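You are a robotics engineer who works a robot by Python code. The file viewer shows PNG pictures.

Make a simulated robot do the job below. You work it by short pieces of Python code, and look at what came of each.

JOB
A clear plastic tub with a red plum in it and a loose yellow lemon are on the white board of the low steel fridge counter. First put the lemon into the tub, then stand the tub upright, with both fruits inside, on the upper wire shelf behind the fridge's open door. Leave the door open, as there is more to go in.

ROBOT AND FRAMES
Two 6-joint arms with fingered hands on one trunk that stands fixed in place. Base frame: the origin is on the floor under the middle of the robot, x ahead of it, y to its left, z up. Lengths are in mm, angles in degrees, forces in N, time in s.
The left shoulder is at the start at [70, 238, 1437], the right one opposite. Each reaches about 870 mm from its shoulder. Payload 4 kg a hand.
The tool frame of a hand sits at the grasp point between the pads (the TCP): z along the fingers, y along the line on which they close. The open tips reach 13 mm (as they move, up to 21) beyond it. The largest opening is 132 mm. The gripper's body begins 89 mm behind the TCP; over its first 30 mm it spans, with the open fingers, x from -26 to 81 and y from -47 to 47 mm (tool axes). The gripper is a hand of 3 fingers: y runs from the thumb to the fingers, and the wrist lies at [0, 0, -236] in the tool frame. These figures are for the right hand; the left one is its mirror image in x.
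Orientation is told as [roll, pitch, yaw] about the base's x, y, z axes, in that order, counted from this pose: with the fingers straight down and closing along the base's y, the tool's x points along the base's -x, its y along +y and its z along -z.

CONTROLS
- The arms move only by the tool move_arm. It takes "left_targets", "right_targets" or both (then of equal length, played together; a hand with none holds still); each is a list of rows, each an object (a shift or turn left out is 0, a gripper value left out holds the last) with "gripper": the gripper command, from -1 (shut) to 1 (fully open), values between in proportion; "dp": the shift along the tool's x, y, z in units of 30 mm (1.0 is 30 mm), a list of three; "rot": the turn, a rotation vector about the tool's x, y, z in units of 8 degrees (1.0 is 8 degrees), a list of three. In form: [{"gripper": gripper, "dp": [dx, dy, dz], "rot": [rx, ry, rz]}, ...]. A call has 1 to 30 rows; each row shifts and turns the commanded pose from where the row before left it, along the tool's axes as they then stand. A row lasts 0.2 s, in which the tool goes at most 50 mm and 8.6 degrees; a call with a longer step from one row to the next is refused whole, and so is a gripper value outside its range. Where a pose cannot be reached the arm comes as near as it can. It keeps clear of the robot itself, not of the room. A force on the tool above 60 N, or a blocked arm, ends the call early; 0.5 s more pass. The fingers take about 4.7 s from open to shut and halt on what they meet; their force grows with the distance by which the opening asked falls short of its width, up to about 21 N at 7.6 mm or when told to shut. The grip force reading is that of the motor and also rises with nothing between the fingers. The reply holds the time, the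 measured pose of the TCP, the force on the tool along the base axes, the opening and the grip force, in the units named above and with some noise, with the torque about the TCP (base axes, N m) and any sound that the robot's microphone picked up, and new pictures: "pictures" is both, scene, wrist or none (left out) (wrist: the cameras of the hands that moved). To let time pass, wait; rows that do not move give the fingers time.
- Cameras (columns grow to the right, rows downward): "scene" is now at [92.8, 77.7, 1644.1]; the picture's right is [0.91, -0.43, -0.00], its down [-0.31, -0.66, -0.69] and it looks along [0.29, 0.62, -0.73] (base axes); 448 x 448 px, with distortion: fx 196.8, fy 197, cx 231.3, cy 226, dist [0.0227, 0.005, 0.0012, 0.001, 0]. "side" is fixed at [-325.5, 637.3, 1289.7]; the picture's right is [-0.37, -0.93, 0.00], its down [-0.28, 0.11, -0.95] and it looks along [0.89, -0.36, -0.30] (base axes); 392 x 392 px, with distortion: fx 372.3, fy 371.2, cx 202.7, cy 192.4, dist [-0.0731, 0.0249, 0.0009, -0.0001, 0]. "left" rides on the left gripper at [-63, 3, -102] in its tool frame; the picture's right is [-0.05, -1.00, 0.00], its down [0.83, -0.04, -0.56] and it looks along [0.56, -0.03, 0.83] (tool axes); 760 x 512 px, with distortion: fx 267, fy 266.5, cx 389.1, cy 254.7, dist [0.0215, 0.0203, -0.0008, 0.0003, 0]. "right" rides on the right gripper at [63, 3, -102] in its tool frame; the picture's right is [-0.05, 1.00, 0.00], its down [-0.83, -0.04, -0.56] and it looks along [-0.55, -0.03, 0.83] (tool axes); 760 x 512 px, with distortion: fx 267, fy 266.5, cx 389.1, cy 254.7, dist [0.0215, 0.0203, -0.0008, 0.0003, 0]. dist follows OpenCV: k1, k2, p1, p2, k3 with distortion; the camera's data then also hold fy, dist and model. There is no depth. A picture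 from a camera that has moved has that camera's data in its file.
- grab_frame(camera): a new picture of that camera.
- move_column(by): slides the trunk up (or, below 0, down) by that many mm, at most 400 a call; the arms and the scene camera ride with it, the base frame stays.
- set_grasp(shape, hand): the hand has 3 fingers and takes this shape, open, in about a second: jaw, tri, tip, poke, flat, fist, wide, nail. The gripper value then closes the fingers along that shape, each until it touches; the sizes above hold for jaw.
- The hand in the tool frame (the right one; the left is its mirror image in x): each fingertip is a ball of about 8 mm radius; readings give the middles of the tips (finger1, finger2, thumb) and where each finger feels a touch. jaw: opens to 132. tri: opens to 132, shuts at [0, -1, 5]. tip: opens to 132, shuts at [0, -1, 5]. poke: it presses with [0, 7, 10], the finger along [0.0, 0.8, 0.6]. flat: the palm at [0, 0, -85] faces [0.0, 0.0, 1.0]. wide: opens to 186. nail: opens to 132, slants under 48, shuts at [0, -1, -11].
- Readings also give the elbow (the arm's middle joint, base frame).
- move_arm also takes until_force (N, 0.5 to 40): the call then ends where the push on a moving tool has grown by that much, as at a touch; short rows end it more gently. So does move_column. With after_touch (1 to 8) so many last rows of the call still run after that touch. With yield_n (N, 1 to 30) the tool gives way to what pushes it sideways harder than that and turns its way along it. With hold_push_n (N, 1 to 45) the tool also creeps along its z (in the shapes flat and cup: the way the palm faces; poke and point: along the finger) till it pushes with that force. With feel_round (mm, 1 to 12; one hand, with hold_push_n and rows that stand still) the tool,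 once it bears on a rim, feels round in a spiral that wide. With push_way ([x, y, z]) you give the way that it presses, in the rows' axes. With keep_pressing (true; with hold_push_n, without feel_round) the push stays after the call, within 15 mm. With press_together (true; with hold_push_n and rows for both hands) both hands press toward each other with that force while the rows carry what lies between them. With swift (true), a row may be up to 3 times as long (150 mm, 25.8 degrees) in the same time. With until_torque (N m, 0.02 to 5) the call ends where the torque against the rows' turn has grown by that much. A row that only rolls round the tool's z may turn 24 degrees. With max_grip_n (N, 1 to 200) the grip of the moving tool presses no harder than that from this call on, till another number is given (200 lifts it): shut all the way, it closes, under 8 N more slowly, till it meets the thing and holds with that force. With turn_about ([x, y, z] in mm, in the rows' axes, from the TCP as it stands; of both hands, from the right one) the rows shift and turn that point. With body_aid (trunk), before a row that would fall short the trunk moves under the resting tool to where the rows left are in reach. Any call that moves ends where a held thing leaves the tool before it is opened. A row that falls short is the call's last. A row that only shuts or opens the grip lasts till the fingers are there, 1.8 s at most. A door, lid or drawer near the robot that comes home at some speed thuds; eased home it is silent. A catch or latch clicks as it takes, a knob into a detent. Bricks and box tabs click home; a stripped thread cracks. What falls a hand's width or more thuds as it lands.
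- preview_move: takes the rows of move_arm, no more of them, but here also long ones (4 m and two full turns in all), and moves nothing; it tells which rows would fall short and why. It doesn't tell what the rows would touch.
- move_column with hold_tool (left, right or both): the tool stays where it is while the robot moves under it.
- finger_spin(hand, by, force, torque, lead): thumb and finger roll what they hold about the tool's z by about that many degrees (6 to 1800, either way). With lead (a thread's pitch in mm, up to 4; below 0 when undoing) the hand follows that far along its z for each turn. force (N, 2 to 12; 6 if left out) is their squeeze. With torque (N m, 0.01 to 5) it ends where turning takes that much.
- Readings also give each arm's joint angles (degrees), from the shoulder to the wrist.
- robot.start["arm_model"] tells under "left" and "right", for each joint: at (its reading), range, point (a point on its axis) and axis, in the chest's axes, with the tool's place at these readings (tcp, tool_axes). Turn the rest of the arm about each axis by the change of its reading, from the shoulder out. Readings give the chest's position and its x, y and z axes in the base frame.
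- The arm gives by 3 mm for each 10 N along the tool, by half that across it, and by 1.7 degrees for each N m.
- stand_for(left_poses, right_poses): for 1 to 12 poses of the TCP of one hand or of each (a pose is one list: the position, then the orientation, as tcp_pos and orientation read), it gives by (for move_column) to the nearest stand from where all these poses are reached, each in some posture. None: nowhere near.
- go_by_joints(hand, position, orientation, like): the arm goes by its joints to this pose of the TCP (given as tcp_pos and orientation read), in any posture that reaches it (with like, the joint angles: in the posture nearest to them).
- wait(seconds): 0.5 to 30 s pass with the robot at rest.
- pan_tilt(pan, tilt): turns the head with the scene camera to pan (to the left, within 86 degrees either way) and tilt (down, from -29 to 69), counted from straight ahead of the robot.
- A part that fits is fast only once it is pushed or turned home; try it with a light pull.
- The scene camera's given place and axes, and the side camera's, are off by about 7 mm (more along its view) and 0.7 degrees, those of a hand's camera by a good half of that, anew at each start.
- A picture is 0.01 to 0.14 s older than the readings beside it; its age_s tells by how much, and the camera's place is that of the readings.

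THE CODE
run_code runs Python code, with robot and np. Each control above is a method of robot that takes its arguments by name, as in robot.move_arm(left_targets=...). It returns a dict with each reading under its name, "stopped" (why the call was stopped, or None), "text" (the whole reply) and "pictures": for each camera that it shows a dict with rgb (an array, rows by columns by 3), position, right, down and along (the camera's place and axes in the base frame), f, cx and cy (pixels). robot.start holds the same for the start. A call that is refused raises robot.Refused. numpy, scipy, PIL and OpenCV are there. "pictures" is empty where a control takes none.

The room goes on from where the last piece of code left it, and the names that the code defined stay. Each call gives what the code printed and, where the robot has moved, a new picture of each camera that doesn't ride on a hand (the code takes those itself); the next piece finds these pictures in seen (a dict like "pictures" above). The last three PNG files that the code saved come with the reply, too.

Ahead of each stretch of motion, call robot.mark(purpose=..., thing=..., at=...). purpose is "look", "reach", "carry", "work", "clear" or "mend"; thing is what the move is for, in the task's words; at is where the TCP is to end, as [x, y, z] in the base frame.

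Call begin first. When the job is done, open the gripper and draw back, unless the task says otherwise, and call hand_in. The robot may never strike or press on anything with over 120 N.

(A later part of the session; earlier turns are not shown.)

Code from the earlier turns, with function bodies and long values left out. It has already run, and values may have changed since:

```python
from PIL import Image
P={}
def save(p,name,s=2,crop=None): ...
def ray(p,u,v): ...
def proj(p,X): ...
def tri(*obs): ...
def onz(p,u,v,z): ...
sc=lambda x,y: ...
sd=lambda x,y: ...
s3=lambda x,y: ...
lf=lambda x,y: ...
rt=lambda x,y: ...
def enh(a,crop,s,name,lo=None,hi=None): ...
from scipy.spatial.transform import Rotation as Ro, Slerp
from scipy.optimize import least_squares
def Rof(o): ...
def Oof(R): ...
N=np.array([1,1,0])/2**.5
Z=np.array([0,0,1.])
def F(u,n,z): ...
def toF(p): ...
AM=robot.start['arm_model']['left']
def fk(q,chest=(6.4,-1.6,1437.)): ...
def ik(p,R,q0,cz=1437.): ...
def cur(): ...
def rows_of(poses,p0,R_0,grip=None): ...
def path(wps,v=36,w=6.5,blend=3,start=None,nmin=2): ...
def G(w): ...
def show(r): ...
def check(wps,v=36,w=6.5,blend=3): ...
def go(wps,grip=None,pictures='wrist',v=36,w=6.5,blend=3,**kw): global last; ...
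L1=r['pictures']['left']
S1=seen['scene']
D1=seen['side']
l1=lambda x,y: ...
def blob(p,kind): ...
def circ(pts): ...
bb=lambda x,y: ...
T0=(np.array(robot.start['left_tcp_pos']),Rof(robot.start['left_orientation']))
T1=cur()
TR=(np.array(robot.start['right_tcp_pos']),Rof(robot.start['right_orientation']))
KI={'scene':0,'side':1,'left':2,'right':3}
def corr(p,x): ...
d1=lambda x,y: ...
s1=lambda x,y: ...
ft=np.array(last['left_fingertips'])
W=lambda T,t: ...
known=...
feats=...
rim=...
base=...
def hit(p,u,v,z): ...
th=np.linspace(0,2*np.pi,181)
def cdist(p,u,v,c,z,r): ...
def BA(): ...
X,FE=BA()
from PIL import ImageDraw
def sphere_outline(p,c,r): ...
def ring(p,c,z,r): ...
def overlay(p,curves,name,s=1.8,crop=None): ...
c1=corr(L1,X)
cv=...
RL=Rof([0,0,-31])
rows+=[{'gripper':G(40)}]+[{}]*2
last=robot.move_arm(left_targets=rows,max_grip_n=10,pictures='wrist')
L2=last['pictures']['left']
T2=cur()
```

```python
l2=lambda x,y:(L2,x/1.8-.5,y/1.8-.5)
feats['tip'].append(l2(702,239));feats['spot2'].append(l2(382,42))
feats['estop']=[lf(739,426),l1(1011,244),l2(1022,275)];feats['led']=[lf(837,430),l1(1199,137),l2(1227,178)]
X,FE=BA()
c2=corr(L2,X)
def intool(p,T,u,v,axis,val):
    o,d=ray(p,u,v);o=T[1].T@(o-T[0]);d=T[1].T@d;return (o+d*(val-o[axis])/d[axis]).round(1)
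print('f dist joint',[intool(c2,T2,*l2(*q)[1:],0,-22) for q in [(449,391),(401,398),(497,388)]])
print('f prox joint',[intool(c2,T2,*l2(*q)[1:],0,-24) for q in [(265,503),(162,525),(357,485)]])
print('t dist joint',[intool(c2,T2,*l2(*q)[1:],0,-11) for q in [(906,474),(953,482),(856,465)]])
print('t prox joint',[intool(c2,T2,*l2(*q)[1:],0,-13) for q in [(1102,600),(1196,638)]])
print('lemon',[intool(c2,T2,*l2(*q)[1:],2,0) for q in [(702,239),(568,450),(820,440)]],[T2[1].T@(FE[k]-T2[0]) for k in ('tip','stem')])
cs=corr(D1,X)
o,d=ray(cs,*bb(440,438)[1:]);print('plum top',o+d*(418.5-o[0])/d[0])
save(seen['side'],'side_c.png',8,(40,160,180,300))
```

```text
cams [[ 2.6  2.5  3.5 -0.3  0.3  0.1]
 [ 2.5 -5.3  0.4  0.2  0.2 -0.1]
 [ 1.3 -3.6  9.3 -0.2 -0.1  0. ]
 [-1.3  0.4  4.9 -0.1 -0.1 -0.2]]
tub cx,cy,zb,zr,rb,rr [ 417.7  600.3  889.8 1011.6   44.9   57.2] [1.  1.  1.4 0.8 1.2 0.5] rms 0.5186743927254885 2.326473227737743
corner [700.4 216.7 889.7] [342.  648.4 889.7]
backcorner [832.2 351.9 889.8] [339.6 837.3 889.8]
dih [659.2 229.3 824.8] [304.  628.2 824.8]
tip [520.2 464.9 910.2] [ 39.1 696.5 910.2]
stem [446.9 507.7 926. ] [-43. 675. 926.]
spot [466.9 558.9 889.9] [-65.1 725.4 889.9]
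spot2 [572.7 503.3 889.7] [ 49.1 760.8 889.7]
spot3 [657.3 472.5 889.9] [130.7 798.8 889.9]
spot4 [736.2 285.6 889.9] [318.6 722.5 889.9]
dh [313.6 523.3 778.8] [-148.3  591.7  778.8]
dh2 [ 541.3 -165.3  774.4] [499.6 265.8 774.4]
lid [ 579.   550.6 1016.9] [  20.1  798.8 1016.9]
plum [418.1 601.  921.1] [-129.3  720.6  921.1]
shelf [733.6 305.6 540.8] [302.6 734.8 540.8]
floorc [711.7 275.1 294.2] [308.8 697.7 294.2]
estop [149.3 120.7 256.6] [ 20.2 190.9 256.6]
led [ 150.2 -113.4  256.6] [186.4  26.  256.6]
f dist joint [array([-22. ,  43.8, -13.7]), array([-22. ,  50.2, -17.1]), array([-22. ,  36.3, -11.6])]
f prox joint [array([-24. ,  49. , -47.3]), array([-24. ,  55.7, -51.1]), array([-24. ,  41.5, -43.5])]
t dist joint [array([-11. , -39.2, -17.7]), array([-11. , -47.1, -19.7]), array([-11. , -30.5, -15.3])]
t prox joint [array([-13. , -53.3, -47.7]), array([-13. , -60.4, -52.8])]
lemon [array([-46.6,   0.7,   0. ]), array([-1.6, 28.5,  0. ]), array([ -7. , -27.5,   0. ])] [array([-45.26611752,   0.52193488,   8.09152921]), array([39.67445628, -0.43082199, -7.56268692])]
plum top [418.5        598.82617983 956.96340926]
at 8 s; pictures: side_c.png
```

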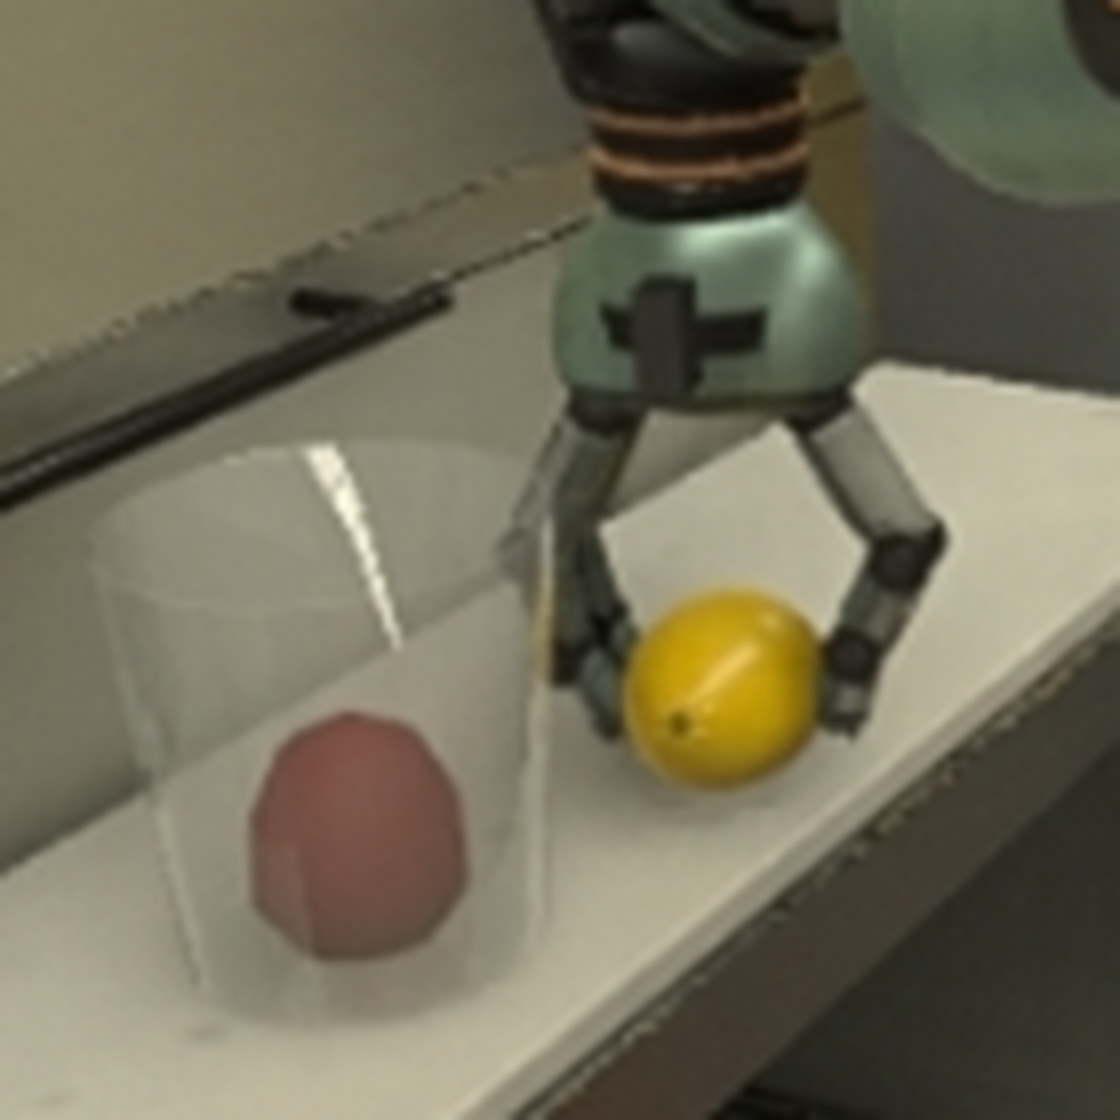

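```python
TC=np.r_[X[24:26],0]
tgt=TC+RL@np.array([2,-3.5,0])
print(tgt)
robot.mark(purpose='carry',thing='lemon',at=[float(tgt[0]),float(tgt[1]),998])
r=go([([479,489,1062],RL),(tgt+Z*1064,RL),(tgt+Z*1048,RL)],v=30,blend=2.5)
L3=r['pictures']['left'];L3['kind']='left';T3=cur();c3=corr(L3,X)
overlay(L3,[(ring(c3,X[24:26],X[27],X[29]),'blue'),(ring(c3,X[24:26],X[26],X[28]),'blue')],'left.png');save(L3,'left_raw.png',1.8)
```

```text
[414.22765595 598.34368462   0.        ]
{'stopped': None, 'time_s': 10.5, 'left_tcp_pos': [415.6, 597.0, 1047.7], 'left_orientation': [-0.2, 0.1, -31.0], 'left_contact_force': [-0.2, 0.9, -1.0], 'left_torque': [0.02, -0.02, 0.01], 'left_grip_width': 48.3, 'left_finger_force': 9.9, 'left_joint angles': [1.2, 66.2, 0.0, 82.4, 66.3, -88.1, 52.1], 'left_elbow': [103.0, 532.3, 1308.6], 'chest position': [5.4, 1.7, 1437.7]}
  > left_touch: [[-10.2, 26.4, 3.7], [10.0, 26.0, 3.2], [1.3, -27.2, 3.2]]
  > left joints allow a turn about the tool's z of: [220.0, -120.0]
at 11 s; pictures: scene, side, left.png, left_raw.png
```

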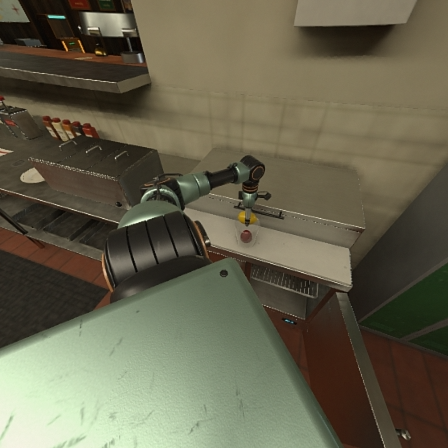

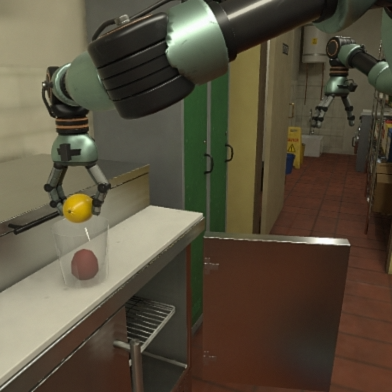

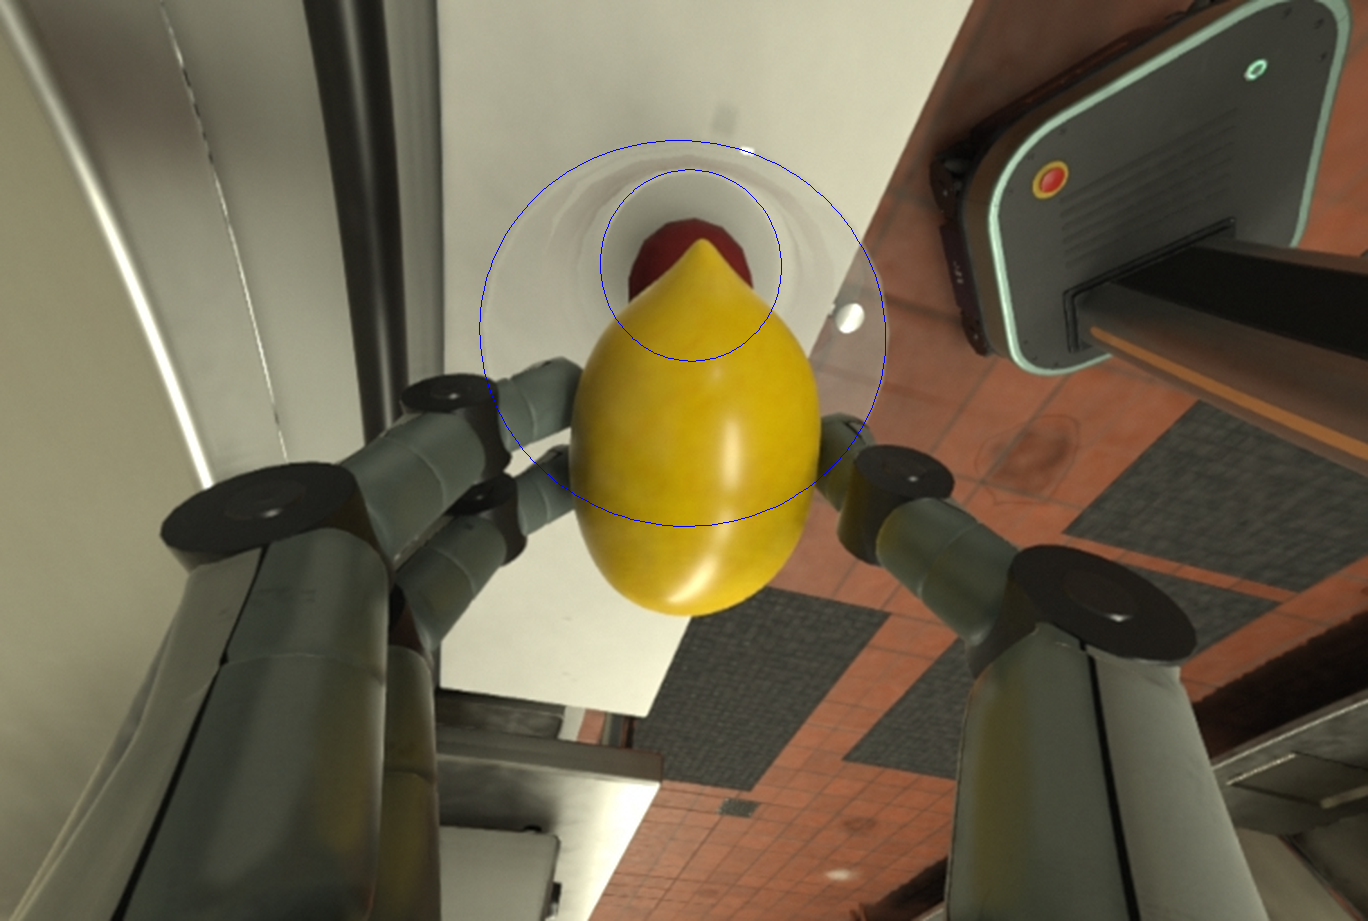

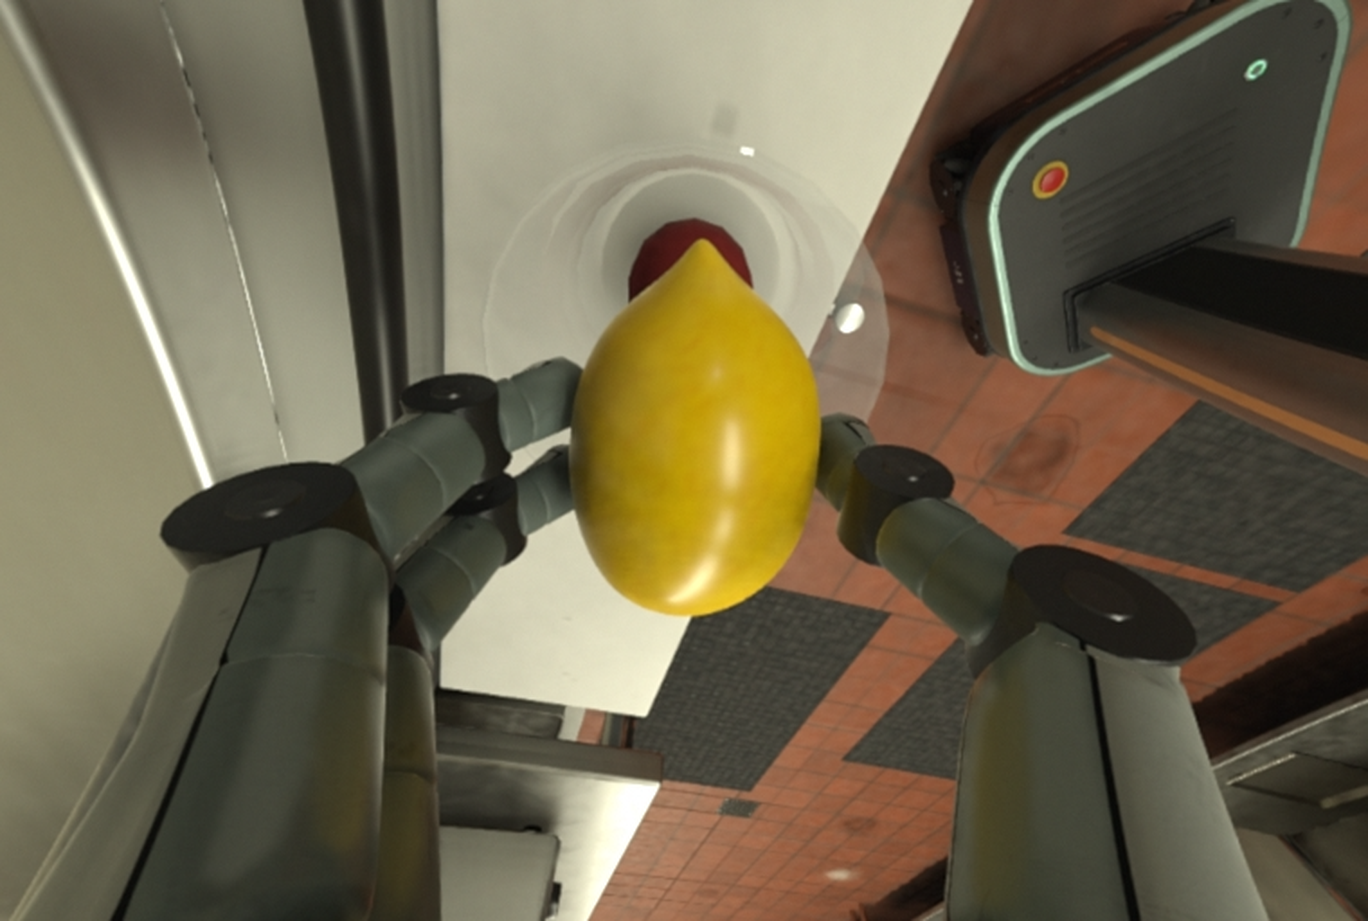

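```python
tgt=TC+RL@np.array([2.5,-4,0])
r=go([(tgt+Z*997,RL)],v=12,until_force=4,pictures='none')
if r['stopped'] is None and r['left_tcp_pos'][2]<1002:
    robot.mark(purpose='clear',thing='lemon',at=[float(tgt[0]),float(tgt[1]),1075])
    last=robot.move_arm(left_targets=[{'gripper':G(54)},{'gripper':G(59)},{},{}],pictures='wrist');print(last['text'])
save(robot.grab_frame(camera='left')['pictures']['left'],'left.png',1.8)
save(robot.grab_frame(camera='side')['pictures']['side'],'side_c.png',8,(20,160,160,300))
```

```text
{'stopped': None, 'time_s': 13.0, 'left_tcp_pos': [413.7, 597.9, 999.9], 'left_orientation': [0.3, 0.1, -31.0], 'left_contact_force': [0.5, 0.1, 2.2], 'left_torque': [-0.03, 0.04, -0.01], 'left_grip_width': 48.1, 'left_finger_force': 10.0, 'left_joint angles': [2.3, 59.2, 0.0, 77.6, 59.1, -85.7, 48.4], 'left_elbow': [106.8, 512.2, 1275.5], 'chest position': [4.2, 1.4, 1438.5]}
  > left_touch: [[-10.2, 26.4, 4.1], [10.1, 26.7, 2.7], [0.5, -25.9, 3.5]]
  > left joints allow a turn about the tool's z of: [220.0, -120.0]
time_s: 18.1
left_tcp_pos: [412.1, 598.3, 1000.4]
left_orientation: [-0.5, 0.2, -30.9]
left_contact_force: [1.2, -0.8, 6.9]
left_mean force: [0.81, -1.0, 5.27]
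left_torque: [-0.31, 0.23, 0.06]
left_grip_width: 55.5
left_finger_force: 0.1
left_shape: jaw
left_fingertips: [[-12.2, 34.9, 5.0], [11.7, 34.9, 5.2], [0.4, -36.3, 3.5]]
left_touch: [[-14.1, 55.4, -11.1], [14.0, 56.4, -10.5], [1.7, -48.4, -9.4]]
left_joint angles: [2.9, 59.0, 0.0, 77.1, 59.2, -86.6, 48.0]
left_elbow: [106.3, 511.9, 1275.1]
right_tcp_pos: [655.5, -237.7, 1158.8]
right_orientation: [0.0, 0.1, -0.1]
right_contact_force: [0.4, 0.8, -0.9]
right_mean force: [0.03, 0.02, 0.05]
right_torque: [0.03, -0.01, -0.01]
right_grip_width: 131.7
right_finger_force: 0.0
right_shape: jaw
right_fingertips: [[11.5, 74.0, 4.1], [-12.5, 74.0, 5.2], [-0.3, -75.0, 3.9]]
right_joint angles: [57.2, 0.0, 0.0, 58.4, 0.0, -115.6, -90.0]
right_elbow: [355.4, -237.8, 1288.0]
left joints allow a turn about the tool's z of: [220.0, -120.0]
trunk travel left (down, up): [-883.0, 57.0]
chest position: [2.5, 0.8, 1436.9]
chest axes: [[1.0, 0.0, -0.0024], [0.0, 1.0, -0.0001], [0.0024, 0.0001, 1.0]]
head pan, tilt: [64.8, 46.4]
at 18 s; pictures: scene, side, left.png, side_c.png
```

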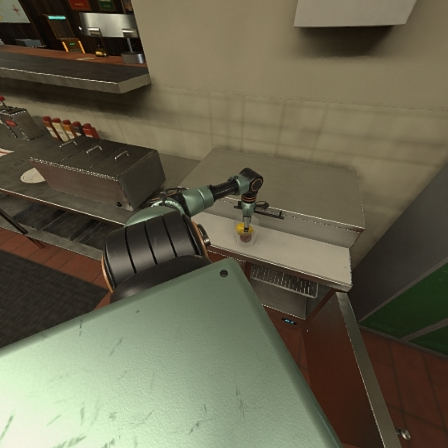

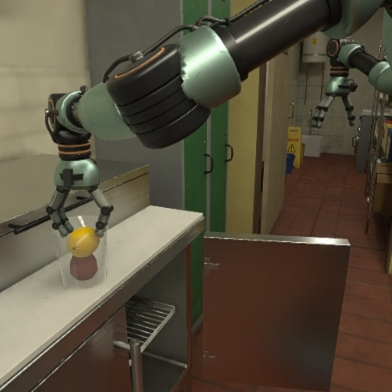

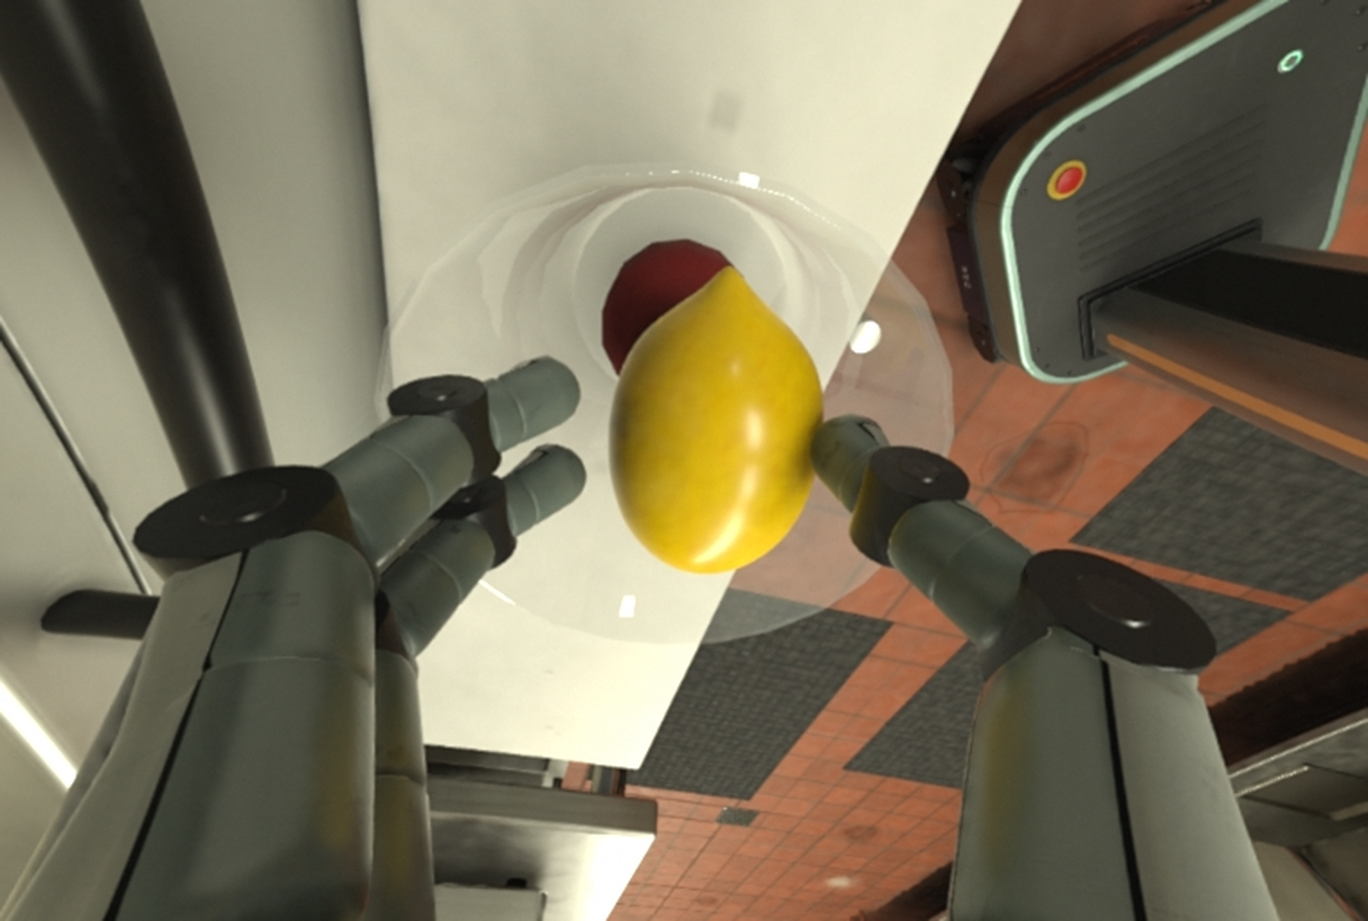

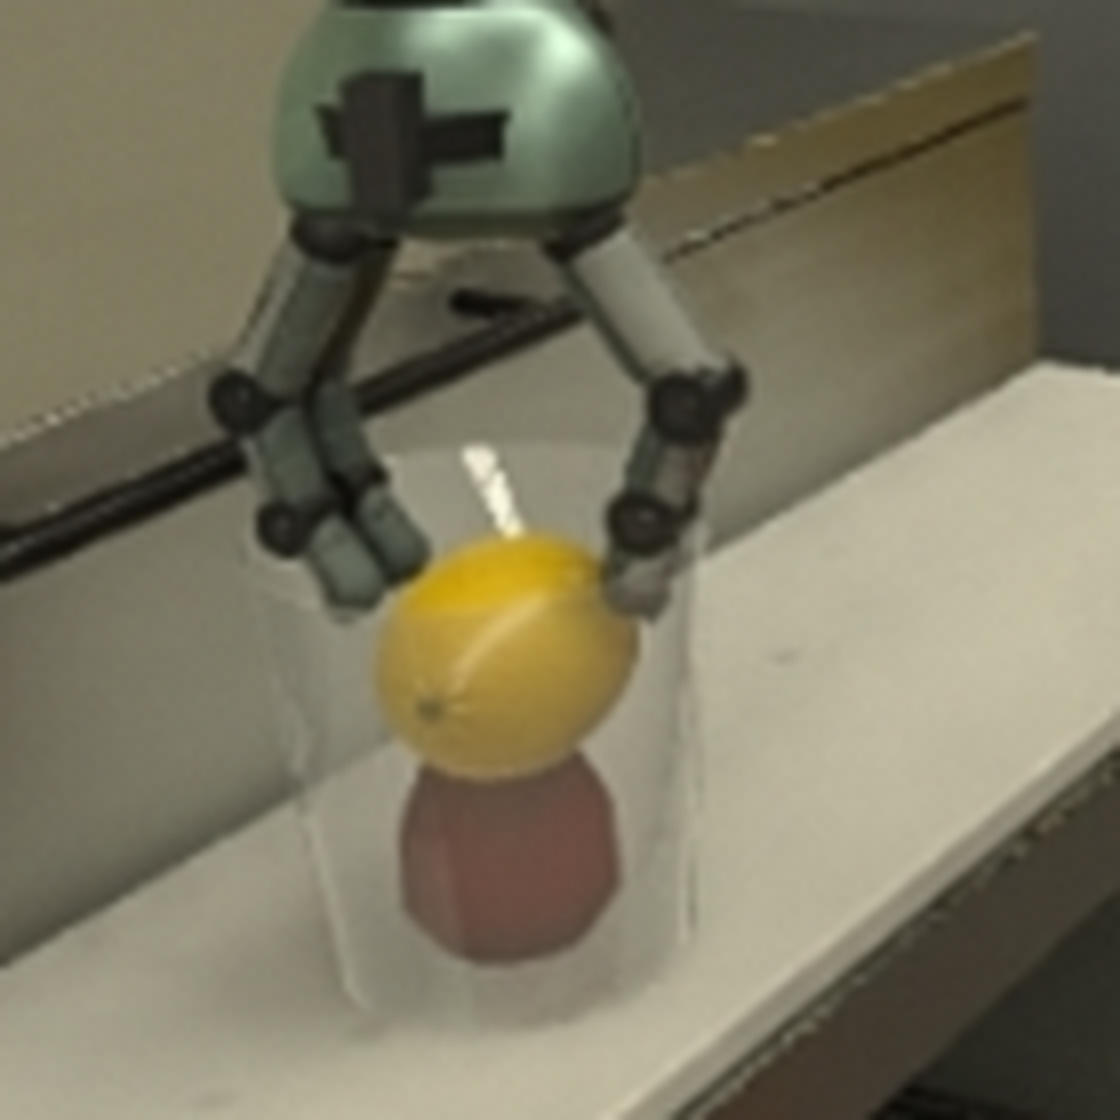

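```python
RT=Rof([0,-78,45]);tF=toF(TC)
qn=np.array(last['left_joint angles'],float);p_now,R_now=cur()
qa,_,_=ik(p_now,R_now,qn)
qb,_,_=ik(p_now+Z*62,R_now,qa)
pre=F(tF[0],tF[1]-92,1000)
qc,e,_=ik(pre,RT,[-40,34,0,108,120,50,21]);print(qa,qb,qc,e)
def jpath(qs,v=38,w=7.5,blend=3):
    qs=np.array(qs);dense=np.concatenate([np.linspace(a,b,40,endpoint=False) for a,b in zip(qs[:-1],qs[1:])]+[qs[-1:]])
    T=[fk(q) for q in dense]
    seg=[max(np.linalg.norm(b[0]-a[0])/v,np.degrees(Ro.from_matrix(a[1].T@b[1]).magnitude())/w) for a,b in zip(T[:-1],T[1:])]
    s=np.r_[0,np.cumsum(seg)];n=int(np.ceil(s[-1]+2.2));wt=np.ones(n);wt[[0,-1]]=.3;wt[[1,-2]]=.6
    out=[]
    for x in np.minimum(np.cumsum(wt)/wt.sum()*s[-1],s[-1]):
        h=min(blend/2,x,s[-1]-x);xs=np.linspace(x-h,x+h,15)
        out.append(np.array([np.interp(xs,s,dense[:,k]).mean() for k in range(7)]))
    return out
def tubdist(pt,c=None):
    c=TC if c is None else c
    r=np.linalg.norm(pt[:2]-c[:2]);return np.hypot(max(r-57.2,0),max(pt[2]-1012,0))
qm=(qb+qc)/2
js=jpath([qa,qb,qc],blend=2)
poses=[fk(q)[:2] for q in js]
for q,(p,R) in zip(js,poses):
    tips=[p+R@np.array(t) for t in [(12,74,5),(-12,74,5),(0,-75,4),(12,40,5),(0,-40,4)]]
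    print(q.round(0),toF(p).round(0),Oof(R).round(0),'tubclear',[round(tubdist(t)-8) for t in tips],'nmax',max(toF(t)[1] for t in tips))
print(robot.preview_move(left_targets=rows_of(poses,*cur()))['text'])
q=qc
for name,p,o,cz in [('tub',F(tF[0],tF[1]+3,980),[0,-78,45],1437),('up',F(tF[0],tF[1],1015),[0,-78,45],1437),('out',F(40,560,1020),[0,-78,35],1437),('low',F(40,560,660),[0,-78,35],1077),('shelf',F(75,840,660),[0,-78,42],1077),('shelf',F(75,840,625),[0,-78,42],1077)]:
    q,e,pts=ik(np.array(p,float),Rof(o),q,cz)
    print(name,q.round(0),round(e,1),'elbow',pts[3].round(0),toF(pts[3]),'wrist',toF(pts[5]))
```

```text
[  3.7294815   58.35649916   0.          75.73847061  58.54558009
 -86.91622591  46.9637692 ] [  1.62417653  67.59475201   0.          82.115401    67.82147166
 -89.29222709  51.81528021] [-40.32627574  31.54096225   0.         106.52956663 112.17865025
  52.98647427  23.14484466] 4.3428792736200487e-13
[  3.  60.   0.  77.  60. -87.  48.] [-132.  716. 1012.] [ -0.   0. -31.] tubclear [7, 6, 13, -8, -8] nmax 790.2
[  3.  63.   0.  79.  64. -88.  50.] [-132.  716. 1034.] [ -0.  -0. -31.] tubclear [15, 14, 20, 8, 10] nmax 791.0
[  1.  66.   0.  82.  68. -86.  51.] [-119.  714. 1048.] [ -0.  -3. -32.] tubclear [23, 25, 33, 22, 24] nmax 788.9
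[ -1.  65.   0.  84.  71. -80.  50.] [ -92.  710. 1038.] [  0.  -8. -34.] tubclear [11, 20, 39, 11, 16] nmax 785.0
[ -3.  63.   0.  85.  73. -72.  48.] [ -59.  704. 1022.] [  1. -15. -35.] tubclear [8, 28, 57, -6, 30] nmax 779.5
[ -6.  61.   0.  86.  76. -64.  47.] [ -28.  698. 1010.] [  2. -23. -36.] tubclear [29, 50, 84, 22, 60] nmax 772.7
[ -8.  59.   0.  88.  78. -56.  45.] [1.000e+00 6.900e+02 1.002e+03] [  3. -30. -37.] tubclear [52, 73, 112, 51, 89] nmax 765.5
[-11.  57.   0.  89.  81. -48.  43.] [ 26. 684. 999.] [  5. -37. -37.] tubclear [74, 93, 139, 76, 116] nmax 758.5
[-13.  55.   0.  91.  83. -39.  42.] [ 47. 678. 999.] [  7. -44. -35.] tubclear [90, 108, 162, 96, 139] nmax 752.5
[-16.  53.   0.  92.  86. -31.  40.] [  62.  674. 1001.] [  8. -51. -34.] tubclear [101, 116, 180, 110, 156] nmax 747.6
[-18.  51.   0.  94.  89. -23.  38.] [  70.  672. 1006.] [  9. -57. -31.] tubclear [105, 118, 193, 117, 168] nmax 743.8
[-21.  49.   0.  95.  91. -14.  37.] [  72.  672. 1010.] [ 10. -63. -26.] tubclear [101, 113, 199, 117, 172] nmax 740.8
[-23.  46.   0.  96.  94.  -6.  35.] [  68.  672. 1015.] [ 10. -68. -21.] tubclear [91, 101, 199, 110, 170] nmax 737.9
[-25.  44.   0.  98.  96.   2.  33.] [  57.  673. 1018.] [  9. -72. -14.] tubclear [74, 83, 193, 96, 162] nmax 734.2
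[-28.  42.   0.  99.  99.  10.  32.] [  40.  673. 1020.] [  7. -75.  -5.] tubclear [51, 59, 180, 77, 148] nmax 729.0
[-30.  40.   0. 100. 101.  18.  30.] [  18.  672. 1020.] [  3. -77.   6.] tubclear [24, 32, 163, 53, 129] nmax 721.5
[-32.  39.   0. 102. 104.  25.  29.] [  -7.  669. 1018.] [ -1. -78.  17.] tubclear [-6, 9, 142, 28, 107] nmax 711.0
[-34.  37.   0. 103. 106.  33.  27.] [ -36.  663. 1015.] [ -4. -79.  28.] tubclear [-8, 5, 118, 4, 83] nmax 697.0
[-36.  35.   0. 104. 108.  40.  26.] [ -67.  654. 1010.] [ -5. -79.  36.] tubclear [-8, 0, 92, -7, 59] nmax 679.3
[-39.  33.   0. 105. 110.  47.  24.] [ -99.  642. 1005.] [ -4. -79.  42.] tubclear [14, 11, 68, 6, 40] nmax 657.8
[-40.  32.   0. 106. 112.  51.  24.] [-119.  633. 1002.] [ -1. -78.  44.] tubclear [38, 35, 56, 23, 33] nmax 643.1
[-40.  32.   0. 107. 112.  53.  23.] [-129.  628. 1000.] [ -0. -78.  45.] tubclear [51, 47, 50, 33, 32] nmax 635.3
every row is in reach
left fingertips at the last pose, as now bent (base frame): [[334.0, 566.0, 1007.0], [331.0, 562.0, 983.0], [382.0, 513.0, 995.0]]
tub [-26.  35.   0.  90. 116.  44.  25.] 0.0 elbow [ -16.  421. 1189.] [-309.4  286.1 1189.3] wrist [-129.1  491.7 1029.1]
up [-30.  41.   0.  98. 124.  50.  21.] 0.0 elbow [ -25.  446. 1214.] [-333.3  298.  1213.7] wrist [-129.1  488.7 1064.1]
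out [-32.  -0.   0. 112.  98.  34.  -1.] 0.0 elbow [ -72.  235. 1149.] [-216.6  115.1 1149.2] wrist [-2.0000e-01  3.3230e+02  1.0691e+03]
low [-32.  -0.   0. 112.  98.  34.  -1.] 0.0 elbow [-72. 235. 789.] [-216.6  115.1  789.2] wrist [-2.000e-01  3.323e+02  7.091e+02]
shelf [ 14.  18.   0.  65. 115.  34.  -1.] 0.0 elbow [173. 336. 789.] [-115.8  360.   789.3] wrist [ 62.9 609.1 709.1]
shelf [ 16.  17.   0.  55. 103.  32.  12.] 0.0 elbow [187. 328. 792.] [-99.7 363.9 791.8] wrist [ 62.9 609.1 674.1]
at 18 s; pictures: scene, side
```

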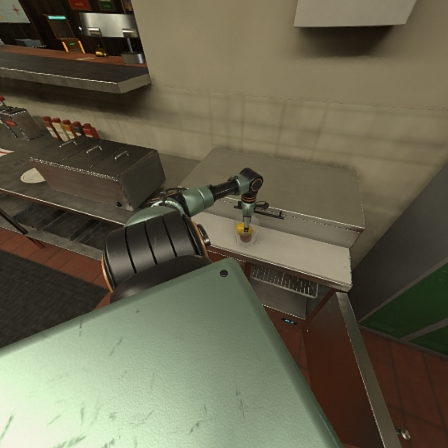

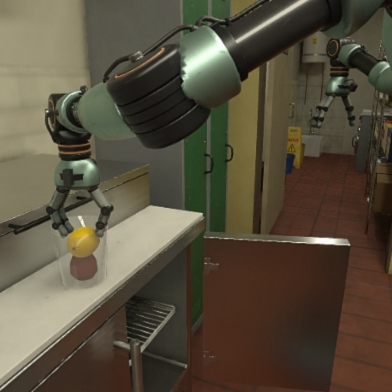

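```python
from scipy.interpolate import PchipInterpolator as PC
def pos_ik(p,qw,q0):
    def full(x): return np.r_[x[0],x[1],0,x[2],qw]
    s=least_squares(lambda x:fk(full(x))[0]-p,np.array(q0)[[0,1,3]]);return full(s.x),np.linalg.norm(s.fun)
n=20
pre=F(tF[0],tF[1]-88,1003);qc,_,_=ik(pre,RT,qc)
kn=[0,.25,.55,.8,1];PP=PC(kn,np.array([p_now+Z*55,F(-115,680,1085),F(-100,630,1075),F(-115,618,1035),pre]))
wt=np.ones(n);wt[0]=.5;wt[-1]=.35;wt[-2]=.7;ss=np.cumsum(wt)/wt.sum()
poses=[(p_now+Z*d,R_now) for d in (6,18,35,55)];q=qb;js=[qa]*4
for s in ss:
    q,e=pos_ik(PP(min(s,1)),qb[4:]+(qc[4:]-qb[4:])*s,q);js.append(q);poses.append(fk(q)[:2])
grips=[G(54)]*3+[1]*(len(poses)-3)
rows=rows_of(poses,*cur(),grips)
for q,(p,R),rw in zip(js,poses,rows):
    tips=[p+R@np.array(t) for t in [(12,74,5),(0,-75,4),(12,40,5),(0,-40,4),(24,70,-50)]]
    print(q.round(0),toF(p).round(0),Oof(R).round(0),'clr',[round(tubdist(t)-8) for t in tips],'nmax',max(toF(t)[1] for t in tips),'step',round(30*np.linalg.norm(rw['dp'])),round(8*np.linalg.norm(rw['rot']),1),'el',fk(q)[2][3].round(0))
print(robot.preview_move(left_targets=rows)['text'])
```

```text
[  4.  58.   0.  76.  59. -87.  47.] [-132.  714. 1006.] [ -0.   0. -31.] clr [6, 15, -8, -8, 38] nmax 783.3 step 6 0.0 el [ 112.  509. 1272.]
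[  4.  58.   0.  76.  59. -87.  47.] [-132.  714. 1018.] [ -0.   0. -31.] clr [6, 15, -7, -5, 50] nmax 783.3 step 12 0.0 el [ 112.  509. 1272.]
[  4.  58.   0.  76.  59. -87.  47.] [-132.  714. 1035.] [ -0.   0. -31.] clr [15, 22, 10, 12, 66] nmax 783.3 step 17 0.0 el [ 112.  509. 1272.]
[  4.  58.   0.  76.  59. -87.  47.] [-132.  714. 1055.] [ -0.   0. -31.] clr [32, 38, 30, 32, 86] nmax 783.3 step 20 0.0 el [ 112.  509. 1272.]
[ -2.  70.   0.  85.  69. -85.  51.] [-130.  711. 1060.] [  1.   0. -35.] clr [38, 42, 36, 35, 92] nmax 781.8 step 6 4.2 el [  97.  537. 1327.]
[-11.  78.   0.  93.  71. -78.  49.] [-126.  704. 1070.] [  6.   2. -44.] clr [53, 49, 49, 42, 107] nmax 778.0 step 12 10.9 el [  88.  549. 1366.]
[-19.  87.   0.  98.  74. -70.  48.] [-122.  697. 1077.] [  8.   6. -54.] clr [64, 56, 59, 48, 119] nmax 771.5 step 11 10.6 el [  94.  556. 1413.]
[-29.  99.   0. 102.  76. -62.  46.] [-119.  689. 1083.] [  8.  12. -65.] clr [70, 64, 66, 54, 125] nmax 762.3 step 10 12.3 el [ 122.  552. 1468.]
[-47. 125.   0. 105.  79. -55.  45.] [-115.  682. 1084.] [ -3.  28. -89.] clr [61, 76, 63, 63, 116] nmax 745.0 step 9 27.9 el [ 227.  497. 1542.]
[-48. 123.   0. 103.  81. -47.  43.] [ -96.  682. 1065.] [  1.  20. -86.] clr [50, 53, 46, 42, 104] nmax 746.3 step 26 8.7 el [ 219.  505. 1534.]
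[-48. 120.   0. 102.  84. -39.  42.] [ -79.  680. 1048.] [  6.  13. -83.] clr [45, 38, 30, 24, 92] nmax 745.4 step 25 9.1 el [ 208.  515. 1522.]
[-49. 115.   0. 101.  86. -32.  40.] [ -64.  676. 1031.] [ 11.   5. -79.] clr [43, 40, 22, 22, 79] nmax 743.6 step 22 9.6 el [ 194.  525. 1507.]
[-49. 110.   0. 100.  89. -24.  39.] [ -53.  673. 1016.] [ 15.  -4. -76.] clr [42, 52, 22, 33, 65] nmax 741.9 step 19 10.2 el [ 174.  537. 1488.]
[-50. 104.   0.  99.  91. -16.  37.] [ -47.  670. 1004.] [ 19. -12. -71.] clr [37, 63, 22, 44, 49] nmax 741.0 step 14 10.8 el [ 150.  547. 1466.]
[-50.  97.   0.  98.  94.  -9.  35.] [-47. 669. 994.] [ 24. -21. -66.] clr [26, 71, 17, 50, 35] nmax 741.3 step 10 11.1 el [ 122.  554. 1441.]
[-51.  91.   0.  98.  96.  -1.  34.] [-51. 666. 985.] [ 27. -28. -61.] clr [10, 79, 8, 54, 21] nmax 737.7 step 10 10.9 el [  93.  556. 1417.]
[-53.  84.   0.  99.  98.   7.  32.] [-59. 659. 979.] [ 31. -36. -55.] clr [-8, 86, -3, 58, 9] nmax 729.1 step 12 10.6 el [  63.  555. 1394.]
[-54.  78.   0. 100. 101.  14.  31.] [-69. 650. 977.] [ 34. -42. -49.] clr [-8, 93, -8, 62, 0] nmax 716.9 step 13 10.6 el [  34.  549. 1373.]
[-55.  71.   0. 102. 103.  22.  29.] [-79. 641. 979.] [ 36. -49. -43.] clr [-8, 96, -8, 64, -3] nmax 702.8 step 14 10.6 el [   5.  540. 1354.]
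[-55.  66.   0. 104. 106.  30.  28.] [-90. 634. 987.] [ 39. -55. -37.] clr [-8, 96, -8, 64, 21] nmax 688.7 step 15 10.5 el [ -20.  528. 1338.]
[-56.  61.   0. 107. 108.  38.  26.] [-105.  630.  997.] [ 42. -60. -31.] clr [-8, 89, -1, 58, 46] nmax 675.7 step 19 9.8 el [ -40.  517. 1326.]
[-56.  58.   0. 109. 111.  45.  24.] [-122.  627. 1010.] [ 46. -63. -27.] clr [17, 77, 12, 50, 70] nmax 663.8 step 22 9.0 el [ -55.  507. 1318.]
[-70.  80.   0. 108. 112.  51.  23.] [-127.  630. 1006.] [ 53. -47. -48.] clr [16, 76, 2, 50, 59] nmax 680.8 step 7 23.1 el [  28.  551. 1390.]
[-74.  85.   0. 107. 113.  53.  23.] [-129.  632. 1003.] [ 54. -42. -52.] clr [17, 73, -1, 48, 56] nmax 684.6 step 4 5.6 el [  54.  555. 1402.]
left hand would fall short: row 17, 18, 19, 20, 21, 22, 23, 24 (row 17: the arm can't take that pose from this posture; short by 6.0 mm and 5.0 degrees; another posture of the arm reaches the last pose; with body_aid the robot looks for a place from which the rows are in reach)
left fingertips at the last pose, as now bent (base frame): [[370.0, 560.0, 1026.0], [360.0, 574.0, 1010.0], [356.0, 511.0, 975.0]]
at 18 s; pictures: scene, side
```

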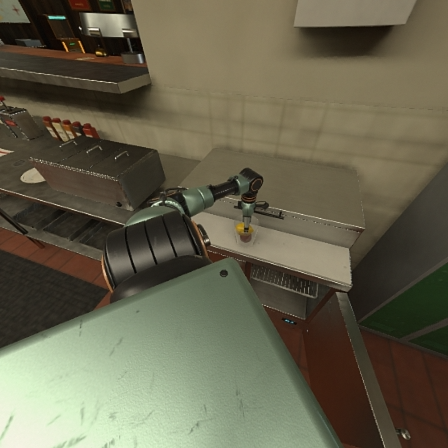

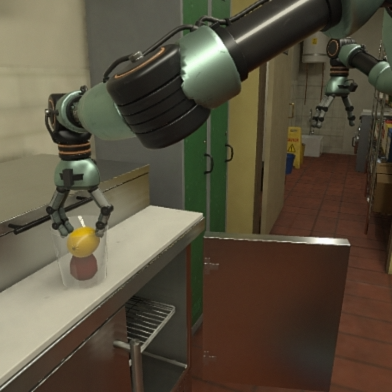

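```python
AX=np.array(AM['axis']);PT=np.array(AM['point']);IDX=[0,1,3,4,5,6]
def fkv(Q,chest=(6.4,-1.6,1437.)):
    m=len(Q);R=np.tile(np.eye(3),(m,1,1));t=np.zeros((m,3))
    for i in IDX:
        a=AX[i]/np.linalg.norm(AX[i]);Ri=Ro.from_rotvec(np.outer(np.radians(Q[:,i]-AM['at'][i]),a)).as_matrix()
        t=np.einsum('mij,mj->mi',R,PT[i]-Ri@PT[i])+t;R=R@Ri
    return R@np.array(AM['tcp'])+t+np.array(chest),R@np.array(AM['tool_axes']).T
HP=np.array([(12,74,5),(-12,74,5),(0,-75,4),(12,50,5),(0,-50,4),(18,72,-20),(18,65,-50),(5,-65,-50)],float)
def clear(p,R):
    pts=p[:,None,:]+np.einsum('mij,kj->mki',R,HP)
    r=np.linalg.norm(pts[...,:2]-TC[:2],axis=-1);a=r-57.2;b=pts[...,2]-1012
    d=np.hypot(np.maximum(a,0),np.maximum(b,0))+np.minimum(np.maximum(a,b),0)-9
    dh=np.hypot(np.maximum(793-pts@N,0),np.maximum(pts[...,2]-1025,0))-9
    return d,dh,pts[...,2]-899
qb,_,_=ik(p_now+Z*50,R_now,qa)
pre=F(tF[0],tF[1]-85,1006);qc,_,_=ik(pre,RT,[-40,34,0,108,120,50,21])
m=22
def mk(x):
    Q=np.zeros((m+1,7));Q[0]=qb;Q[-1]=qc;Q[1:-1][:,IDX]=x.reshape(-1,6);return Q
def cost(x):
    Q=mk(x);p,R=fkv(Q);d,dh,db=clear(p,R)
    dr=np.degrees(Ro.from_matrix(np.transpose(R[:-1],(0,2,1))@R[1:]).as_rotvec())
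    wq=np.array([1.6,1.6,0,1.3,.8,.8,.6])
    pe=np.r_[[p[0]-Z*18],p]
    return np.r_[(np.diff(Q,axis=0)*wq/8).ravel(),(np.diff(p,axis=0)/22).ravel(),(dr/6).ravel(),(np.diff(pe,2,axis=0)/10).ravel(),(np.diff(Q,2,axis=0)/3).ravel(),
      np.maximum(38-d[1:-1],0).ravel()/4,np.maximum(30-dh[1:-1],0).ravel()/4,np.maximum(50-db,0).ravel()/4]
x0=np.linspace(qb,qc,m+1)[1:-1];x0[:,3]+=15*np.sin(np.linspace(0,np.pi,m+1))[1:-1]
s=least_squares(cost,x0[:,IDX].ravel(),max_nfev=80);Q=mk(s.x);p,R=fkv(Q);d,dh,db=clear(p,R)
poses=[(p_now+Z*h,R_now) for h in (5,16,32)]+list(zip(p,R))
rows=rows_of(poses,*cur(),[G(54)]*3+[1]*(len(poses)-3))
for i in range(m+1):
    rw=rows[i+3];print(Q[i].round(0),toF(p[i]).round(0),Oof(R[i]).round(0),'clr',d[i].min().round(),dh[i].min().round(),'step',round(30*np.linalg.norm(rw['dp'])),round(8*np.linalg.norm(rw['rot']),1))
print(robot.preview_move(left_targets=rows)['text'])
```

```text
[  2.  66.   0.  81.  66. -89.  51.] [-132.  714. 1050.] [ -0.   0. -31.] clr 24.0 11.0 step 18 0.0
[ -1.  70.   0.  83.  70. -83.  52.] [-123.  725. 1065.] [  2.  -3. -32.] clr 38.0 28.0 step 20 4.6
[ -3.  72.   0.  84.  74. -76.  52.] [-110.  736. 1071.] [  5.  -8. -33.] clr 41.0 36.0 step 18 5.2
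[ -6.  74.   0.  85.  77. -68.  52.] [ -95.  747. 1072.] [  7. -13. -33.] clr 40.0 37.0 step 18 5.8
[ -9.  76.   0.  85.  80. -59.  52.] [ -80.  758. 1071.] [ 10. -19. -34.] clr 38.0 37.0 step 18 6.2
[-12.  76.   0.  86.  83. -50.  51.] [ -66.  767. 1068.] [ 13. -25. -35.] clr 38.0 35.0 step 17 6.5
[-16.  76.   0.  86.  85. -40.  50.] [ -54.  774. 1064.] [ 17. -30. -36.] clr 42.0 33.0 step 15 6.7
[-19.  76.   0.  86.  88. -30.  48.] [ -44.  780. 1061.] [ 21. -36. -38.] clr 48.0 31.0 step 12 6.9
[-23.  75.   0.  87.  90. -19.  46.] [ -36.  781. 1059.] [ 26. -42. -40.] clr 54.0 30.0 step 8 7.0
[-26.  73.   0.  88.  92.  -9.  44.] [ -32.  780. 1057.] [ 32. -47. -43.] clr 50.0 30.0 step 5 7.0
[-29.  71.   0.  90.  93.   1.  41.] [ -32.  774. 1056.] [ 39. -52. -46.] clr 48.0 30.0 step 6 6.9
[-32.  68.   0.  92.  95.  10.  39.] [ -35.  764. 1056.] [ 46. -56. -48.] clr 48.0 30.0 step 11 6.7
[-35.  65.   0.  94.  96.  18.  36.] [ -42.  750. 1055.] [ 53. -60. -51.] clr 49.0 30.0 step 15 6.4
[-37.  62.   0.  96.  98.  26.  33.] [ -51.  734. 1056.] [ 60. -63. -52.] clr 43.0 36.0 step 18 6.2
[-40.  58.   0.  99.  99.  33.  31.] [ -62.  717. 1057.] [ 66. -66. -54.] clr 42.0 48.0 step 21 6.0
[-42.  55.   0. 102. 100.  39.  28.] [ -74.  698. 1058.] [ 72. -69. -54.] clr 43.0 65.0 step 22 5.8
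[-43.  51.   0. 104. 101.  45.  26.] [ -87.  680. 1059.] [ 76. -71. -53.] clr 42.0 84.0 step 22 5.6
[-45.  47.   0. 107. 102.  49.  24.] [ -99.  662. 1060.] [ 78. -73. -50.] clr 41.0 104.0 step 22 5.5
[-46.  44.   0. 109. 103.  53.  23.] [-112.  646. 1057.] [ 76. -76. -43.] clr 37.0 123.0 step 20 5.3
[-46.  40.   0. 110. 105.  55.  22.] [-122.  634. 1050.] [ 67. -78. -30.] clr 37.0 138.0 step 18 5.4
[-45.  37.   0. 110. 107.  56.  22.] [-129.  627. 1038.] [ 48. -80.  -8.] clr 37.0 147.0 step 16 5.6
[-43.  35.   0. 109. 111.  55.  22.] [-131.  627. 1022.] [ 22. -80.  21.] clr 36.0 148.0 step 16 5.5
[-40.  33.   0. 107. 114.  54.  23.] [-129.  635. 1006.] [  0. -78.  45.] clr 29.0 142.0 step 18 5.1
every row is in reach
left fingertips at the last pose, as now bent (base frame): [[339.0, 571.0, 1013.0], [336.0, 567.0, 989.0], [387.0, 518.0, 1001.0]]
at 18 s; pictures: scene, side
```

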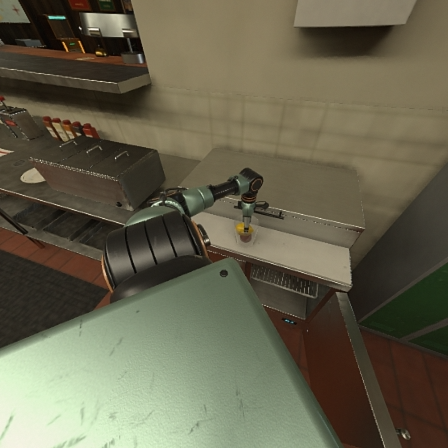

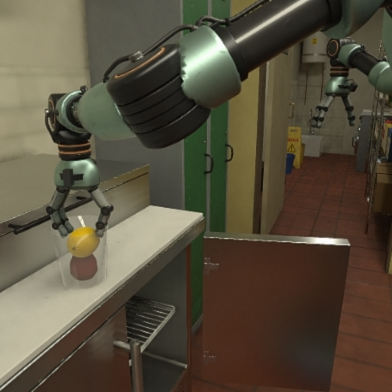

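```python
def ctri(*obs): 
    a,e=tri(*[(corr(p,X),u,v) for p,u,v in obs]);return toF(a),e
print('lid corner',ctri(s3(446,492),s1(1085,340)))
print('counter lower corner',ctri(sd(1108,240),s1(965,783)))
def clear(p,R):
    pts=p[:,None,:]+np.einsum('mij,kj->mki',R,HP)
    r=np.linalg.norm(pts[...,:2]-TC[:2],axis=-1);a=r-57.2;b=pts[...,2]-1012
    d=np.hypot(np.maximum(a,0),np.maximum(b,0))+np.minimum(np.maximum(a,b),0)-9
    return d,820-pts@N,pts[...,2]-899
m=20
x0=np.linspace(qb,qc,m+1)[1:-1];x0[:,3]+=15*np.sin(np.linspace(0,np.pi,m+1))[1:-1]
s=least_squares(cost,x0[:,IDX].ravel(),max_nfev=80);Q=mk(s.x);p,R=fkv(Q);d,dh,db=clear(p,R)
poses=[(p_now+Z*h,R_now) for h in (5,16,32)]+list(zip(p,R))
rows=rows_of(poses,*cur(),[G(54)]*3+[1]*(len(poses)-3))
for i in range(m+1):
    rw=rows[i+3];print(Q[i].round(0),toF(p[i]).round(0),Oof(R[i]).round(0),'clr',d[i].min().round(),820-dh[i].min().round(),'step',round(30*np.linalg.norm(rw['dp'])),round(8*np.linalg.norm(rw['rot']),1))
print(robot.preview_move(left_targets=rows)['text'])
```

```text
lid corner (array([ 345.2,  840.2, 1029. ]), [1.8, 1.8])
counter lower corner (array([350.1, 645.5, 828.4]), [0.3, 0.3])
[  2.  66.   0.  81.  66. -89.  51.] [-132.  714. 1050.] [ -0.   0. -31.] clr 24.0 789.0 step 18 0.0
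[ -1.  70.   0.  84.  71. -84.  51.] [-119.  715. 1063.] [  1.  -3. -33.] clr 37.0 790.0 step 18 4.2
[ -5.  72.   0.  87.  76. -77.  52.] [ -99.  715. 1066.] [  2.  -8. -35.] clr 41.0 790.0 step 19 4.9
[ -8.  74.   0.  89.  80. -69.  52.] [ -78.  715. 1065.] [  3. -13. -36.] clr 40.0 790.0 step 22 5.6
[-12.  75.   0.  90.  83. -61.  51.] [ -56.  715. 1060.] [  5. -19. -37.] clr 37.0 790.0 step 22 6.2
[-15.  76.   0.  91.  86. -51.  50.] [ -36.  716. 1053.] [  8. -25. -38.] clr 39.0 790.0 step 21 6.6
[-19.  75.   0.  92.  88. -40.  48.] [ -19.  716. 1045.] [ 11. -32. -39.] clr 46.0 790.0 step 19 7.1
[-23.  74.   0.  93.  90. -29.  46.] [  -6.  716. 1039.] [ 15. -38. -40.] clr 52.0 788.0 step 15 7.5
[-27.  72.   0.  95.  92. -18.  44.] [   3.  713. 1035.] [ 20. -45. -42.] clr 50.0 784.0 step 10 7.8
[-31.  70.   0.  96.  93.  -7.  41.] [   8.  708. 1034.] [ 27. -51. -44.] clr 46.0 776.0 step 7 7.9
[-34.  67.   0.  98.  95.   3.  37.] [   8.  699. 1036.] [ 34. -56. -46.] clr 41.0 764.0 step 8 7.8
[-37.  63.   0. 101.  96.  13.  34.] [   3.  689. 1041.] [ 43. -61. -49.] clr 38.0 750.0 step 13 7.6
[-40.  59.   0. 103.  97.  22.  31.] [  -6.  676. 1046.] [ 51. -65. -51.] clr 38.0 732.0 step 17 7.4
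[-42.  55.   0. 106.  98.  29.  28.] [ -20.  661. 1051.] [ 58. -68. -52.] clr 38.0 712.0 step 20 7.2
[-44.  51.   0. 109.  99.  36.  25.] [ -36.  647. 1055.] [ 63. -71. -51.] clr 38.0 691.0 step 22 7.1
[-46.  47.   0. 111. 100.  42.  23.] [ -54.  634. 1057.] [ 65. -73. -46.] clr 38.0 671.0 step 23 7.0
[-47.  43.   0. 113. 102.  47.  22.] [ -74.  622. 1056.] [ 63. -76. -38.] clr 37.0 653.0 step 22 6.9
[-47.  39.   0. 113. 104.  50.  21.] [ -92.  615. 1049.] [ 54. -78. -23.] clr 37.0 639.0 step 21 6.9
[-46.  36.   0. 113. 107.  52.  21.] [-109.  614. 1037.] [ 37. -80.  -0.] clr 37.0 632.0 step 20 6.7
[-44.  34.   0. 110. 110.  53.  22.] [-121.  621. 1022.] [ 17. -79.  24.] clr 36.0 633.0 step 21 6.2
[-40.  33.   0. 107. 114.  54.  23.] [-129.  635. 1006.] [  0. -78.  45.] clr 29.0 642.0 step 22 5.4
every row is in reach
left fingertips at the last pose, as now bent (base frame): [[339.0, 571.0, 1013.0], [336.0, 567.0, 989.0], [387.0, 518.0, 1001.0]]
at 18 s; pictures: scene, side
```

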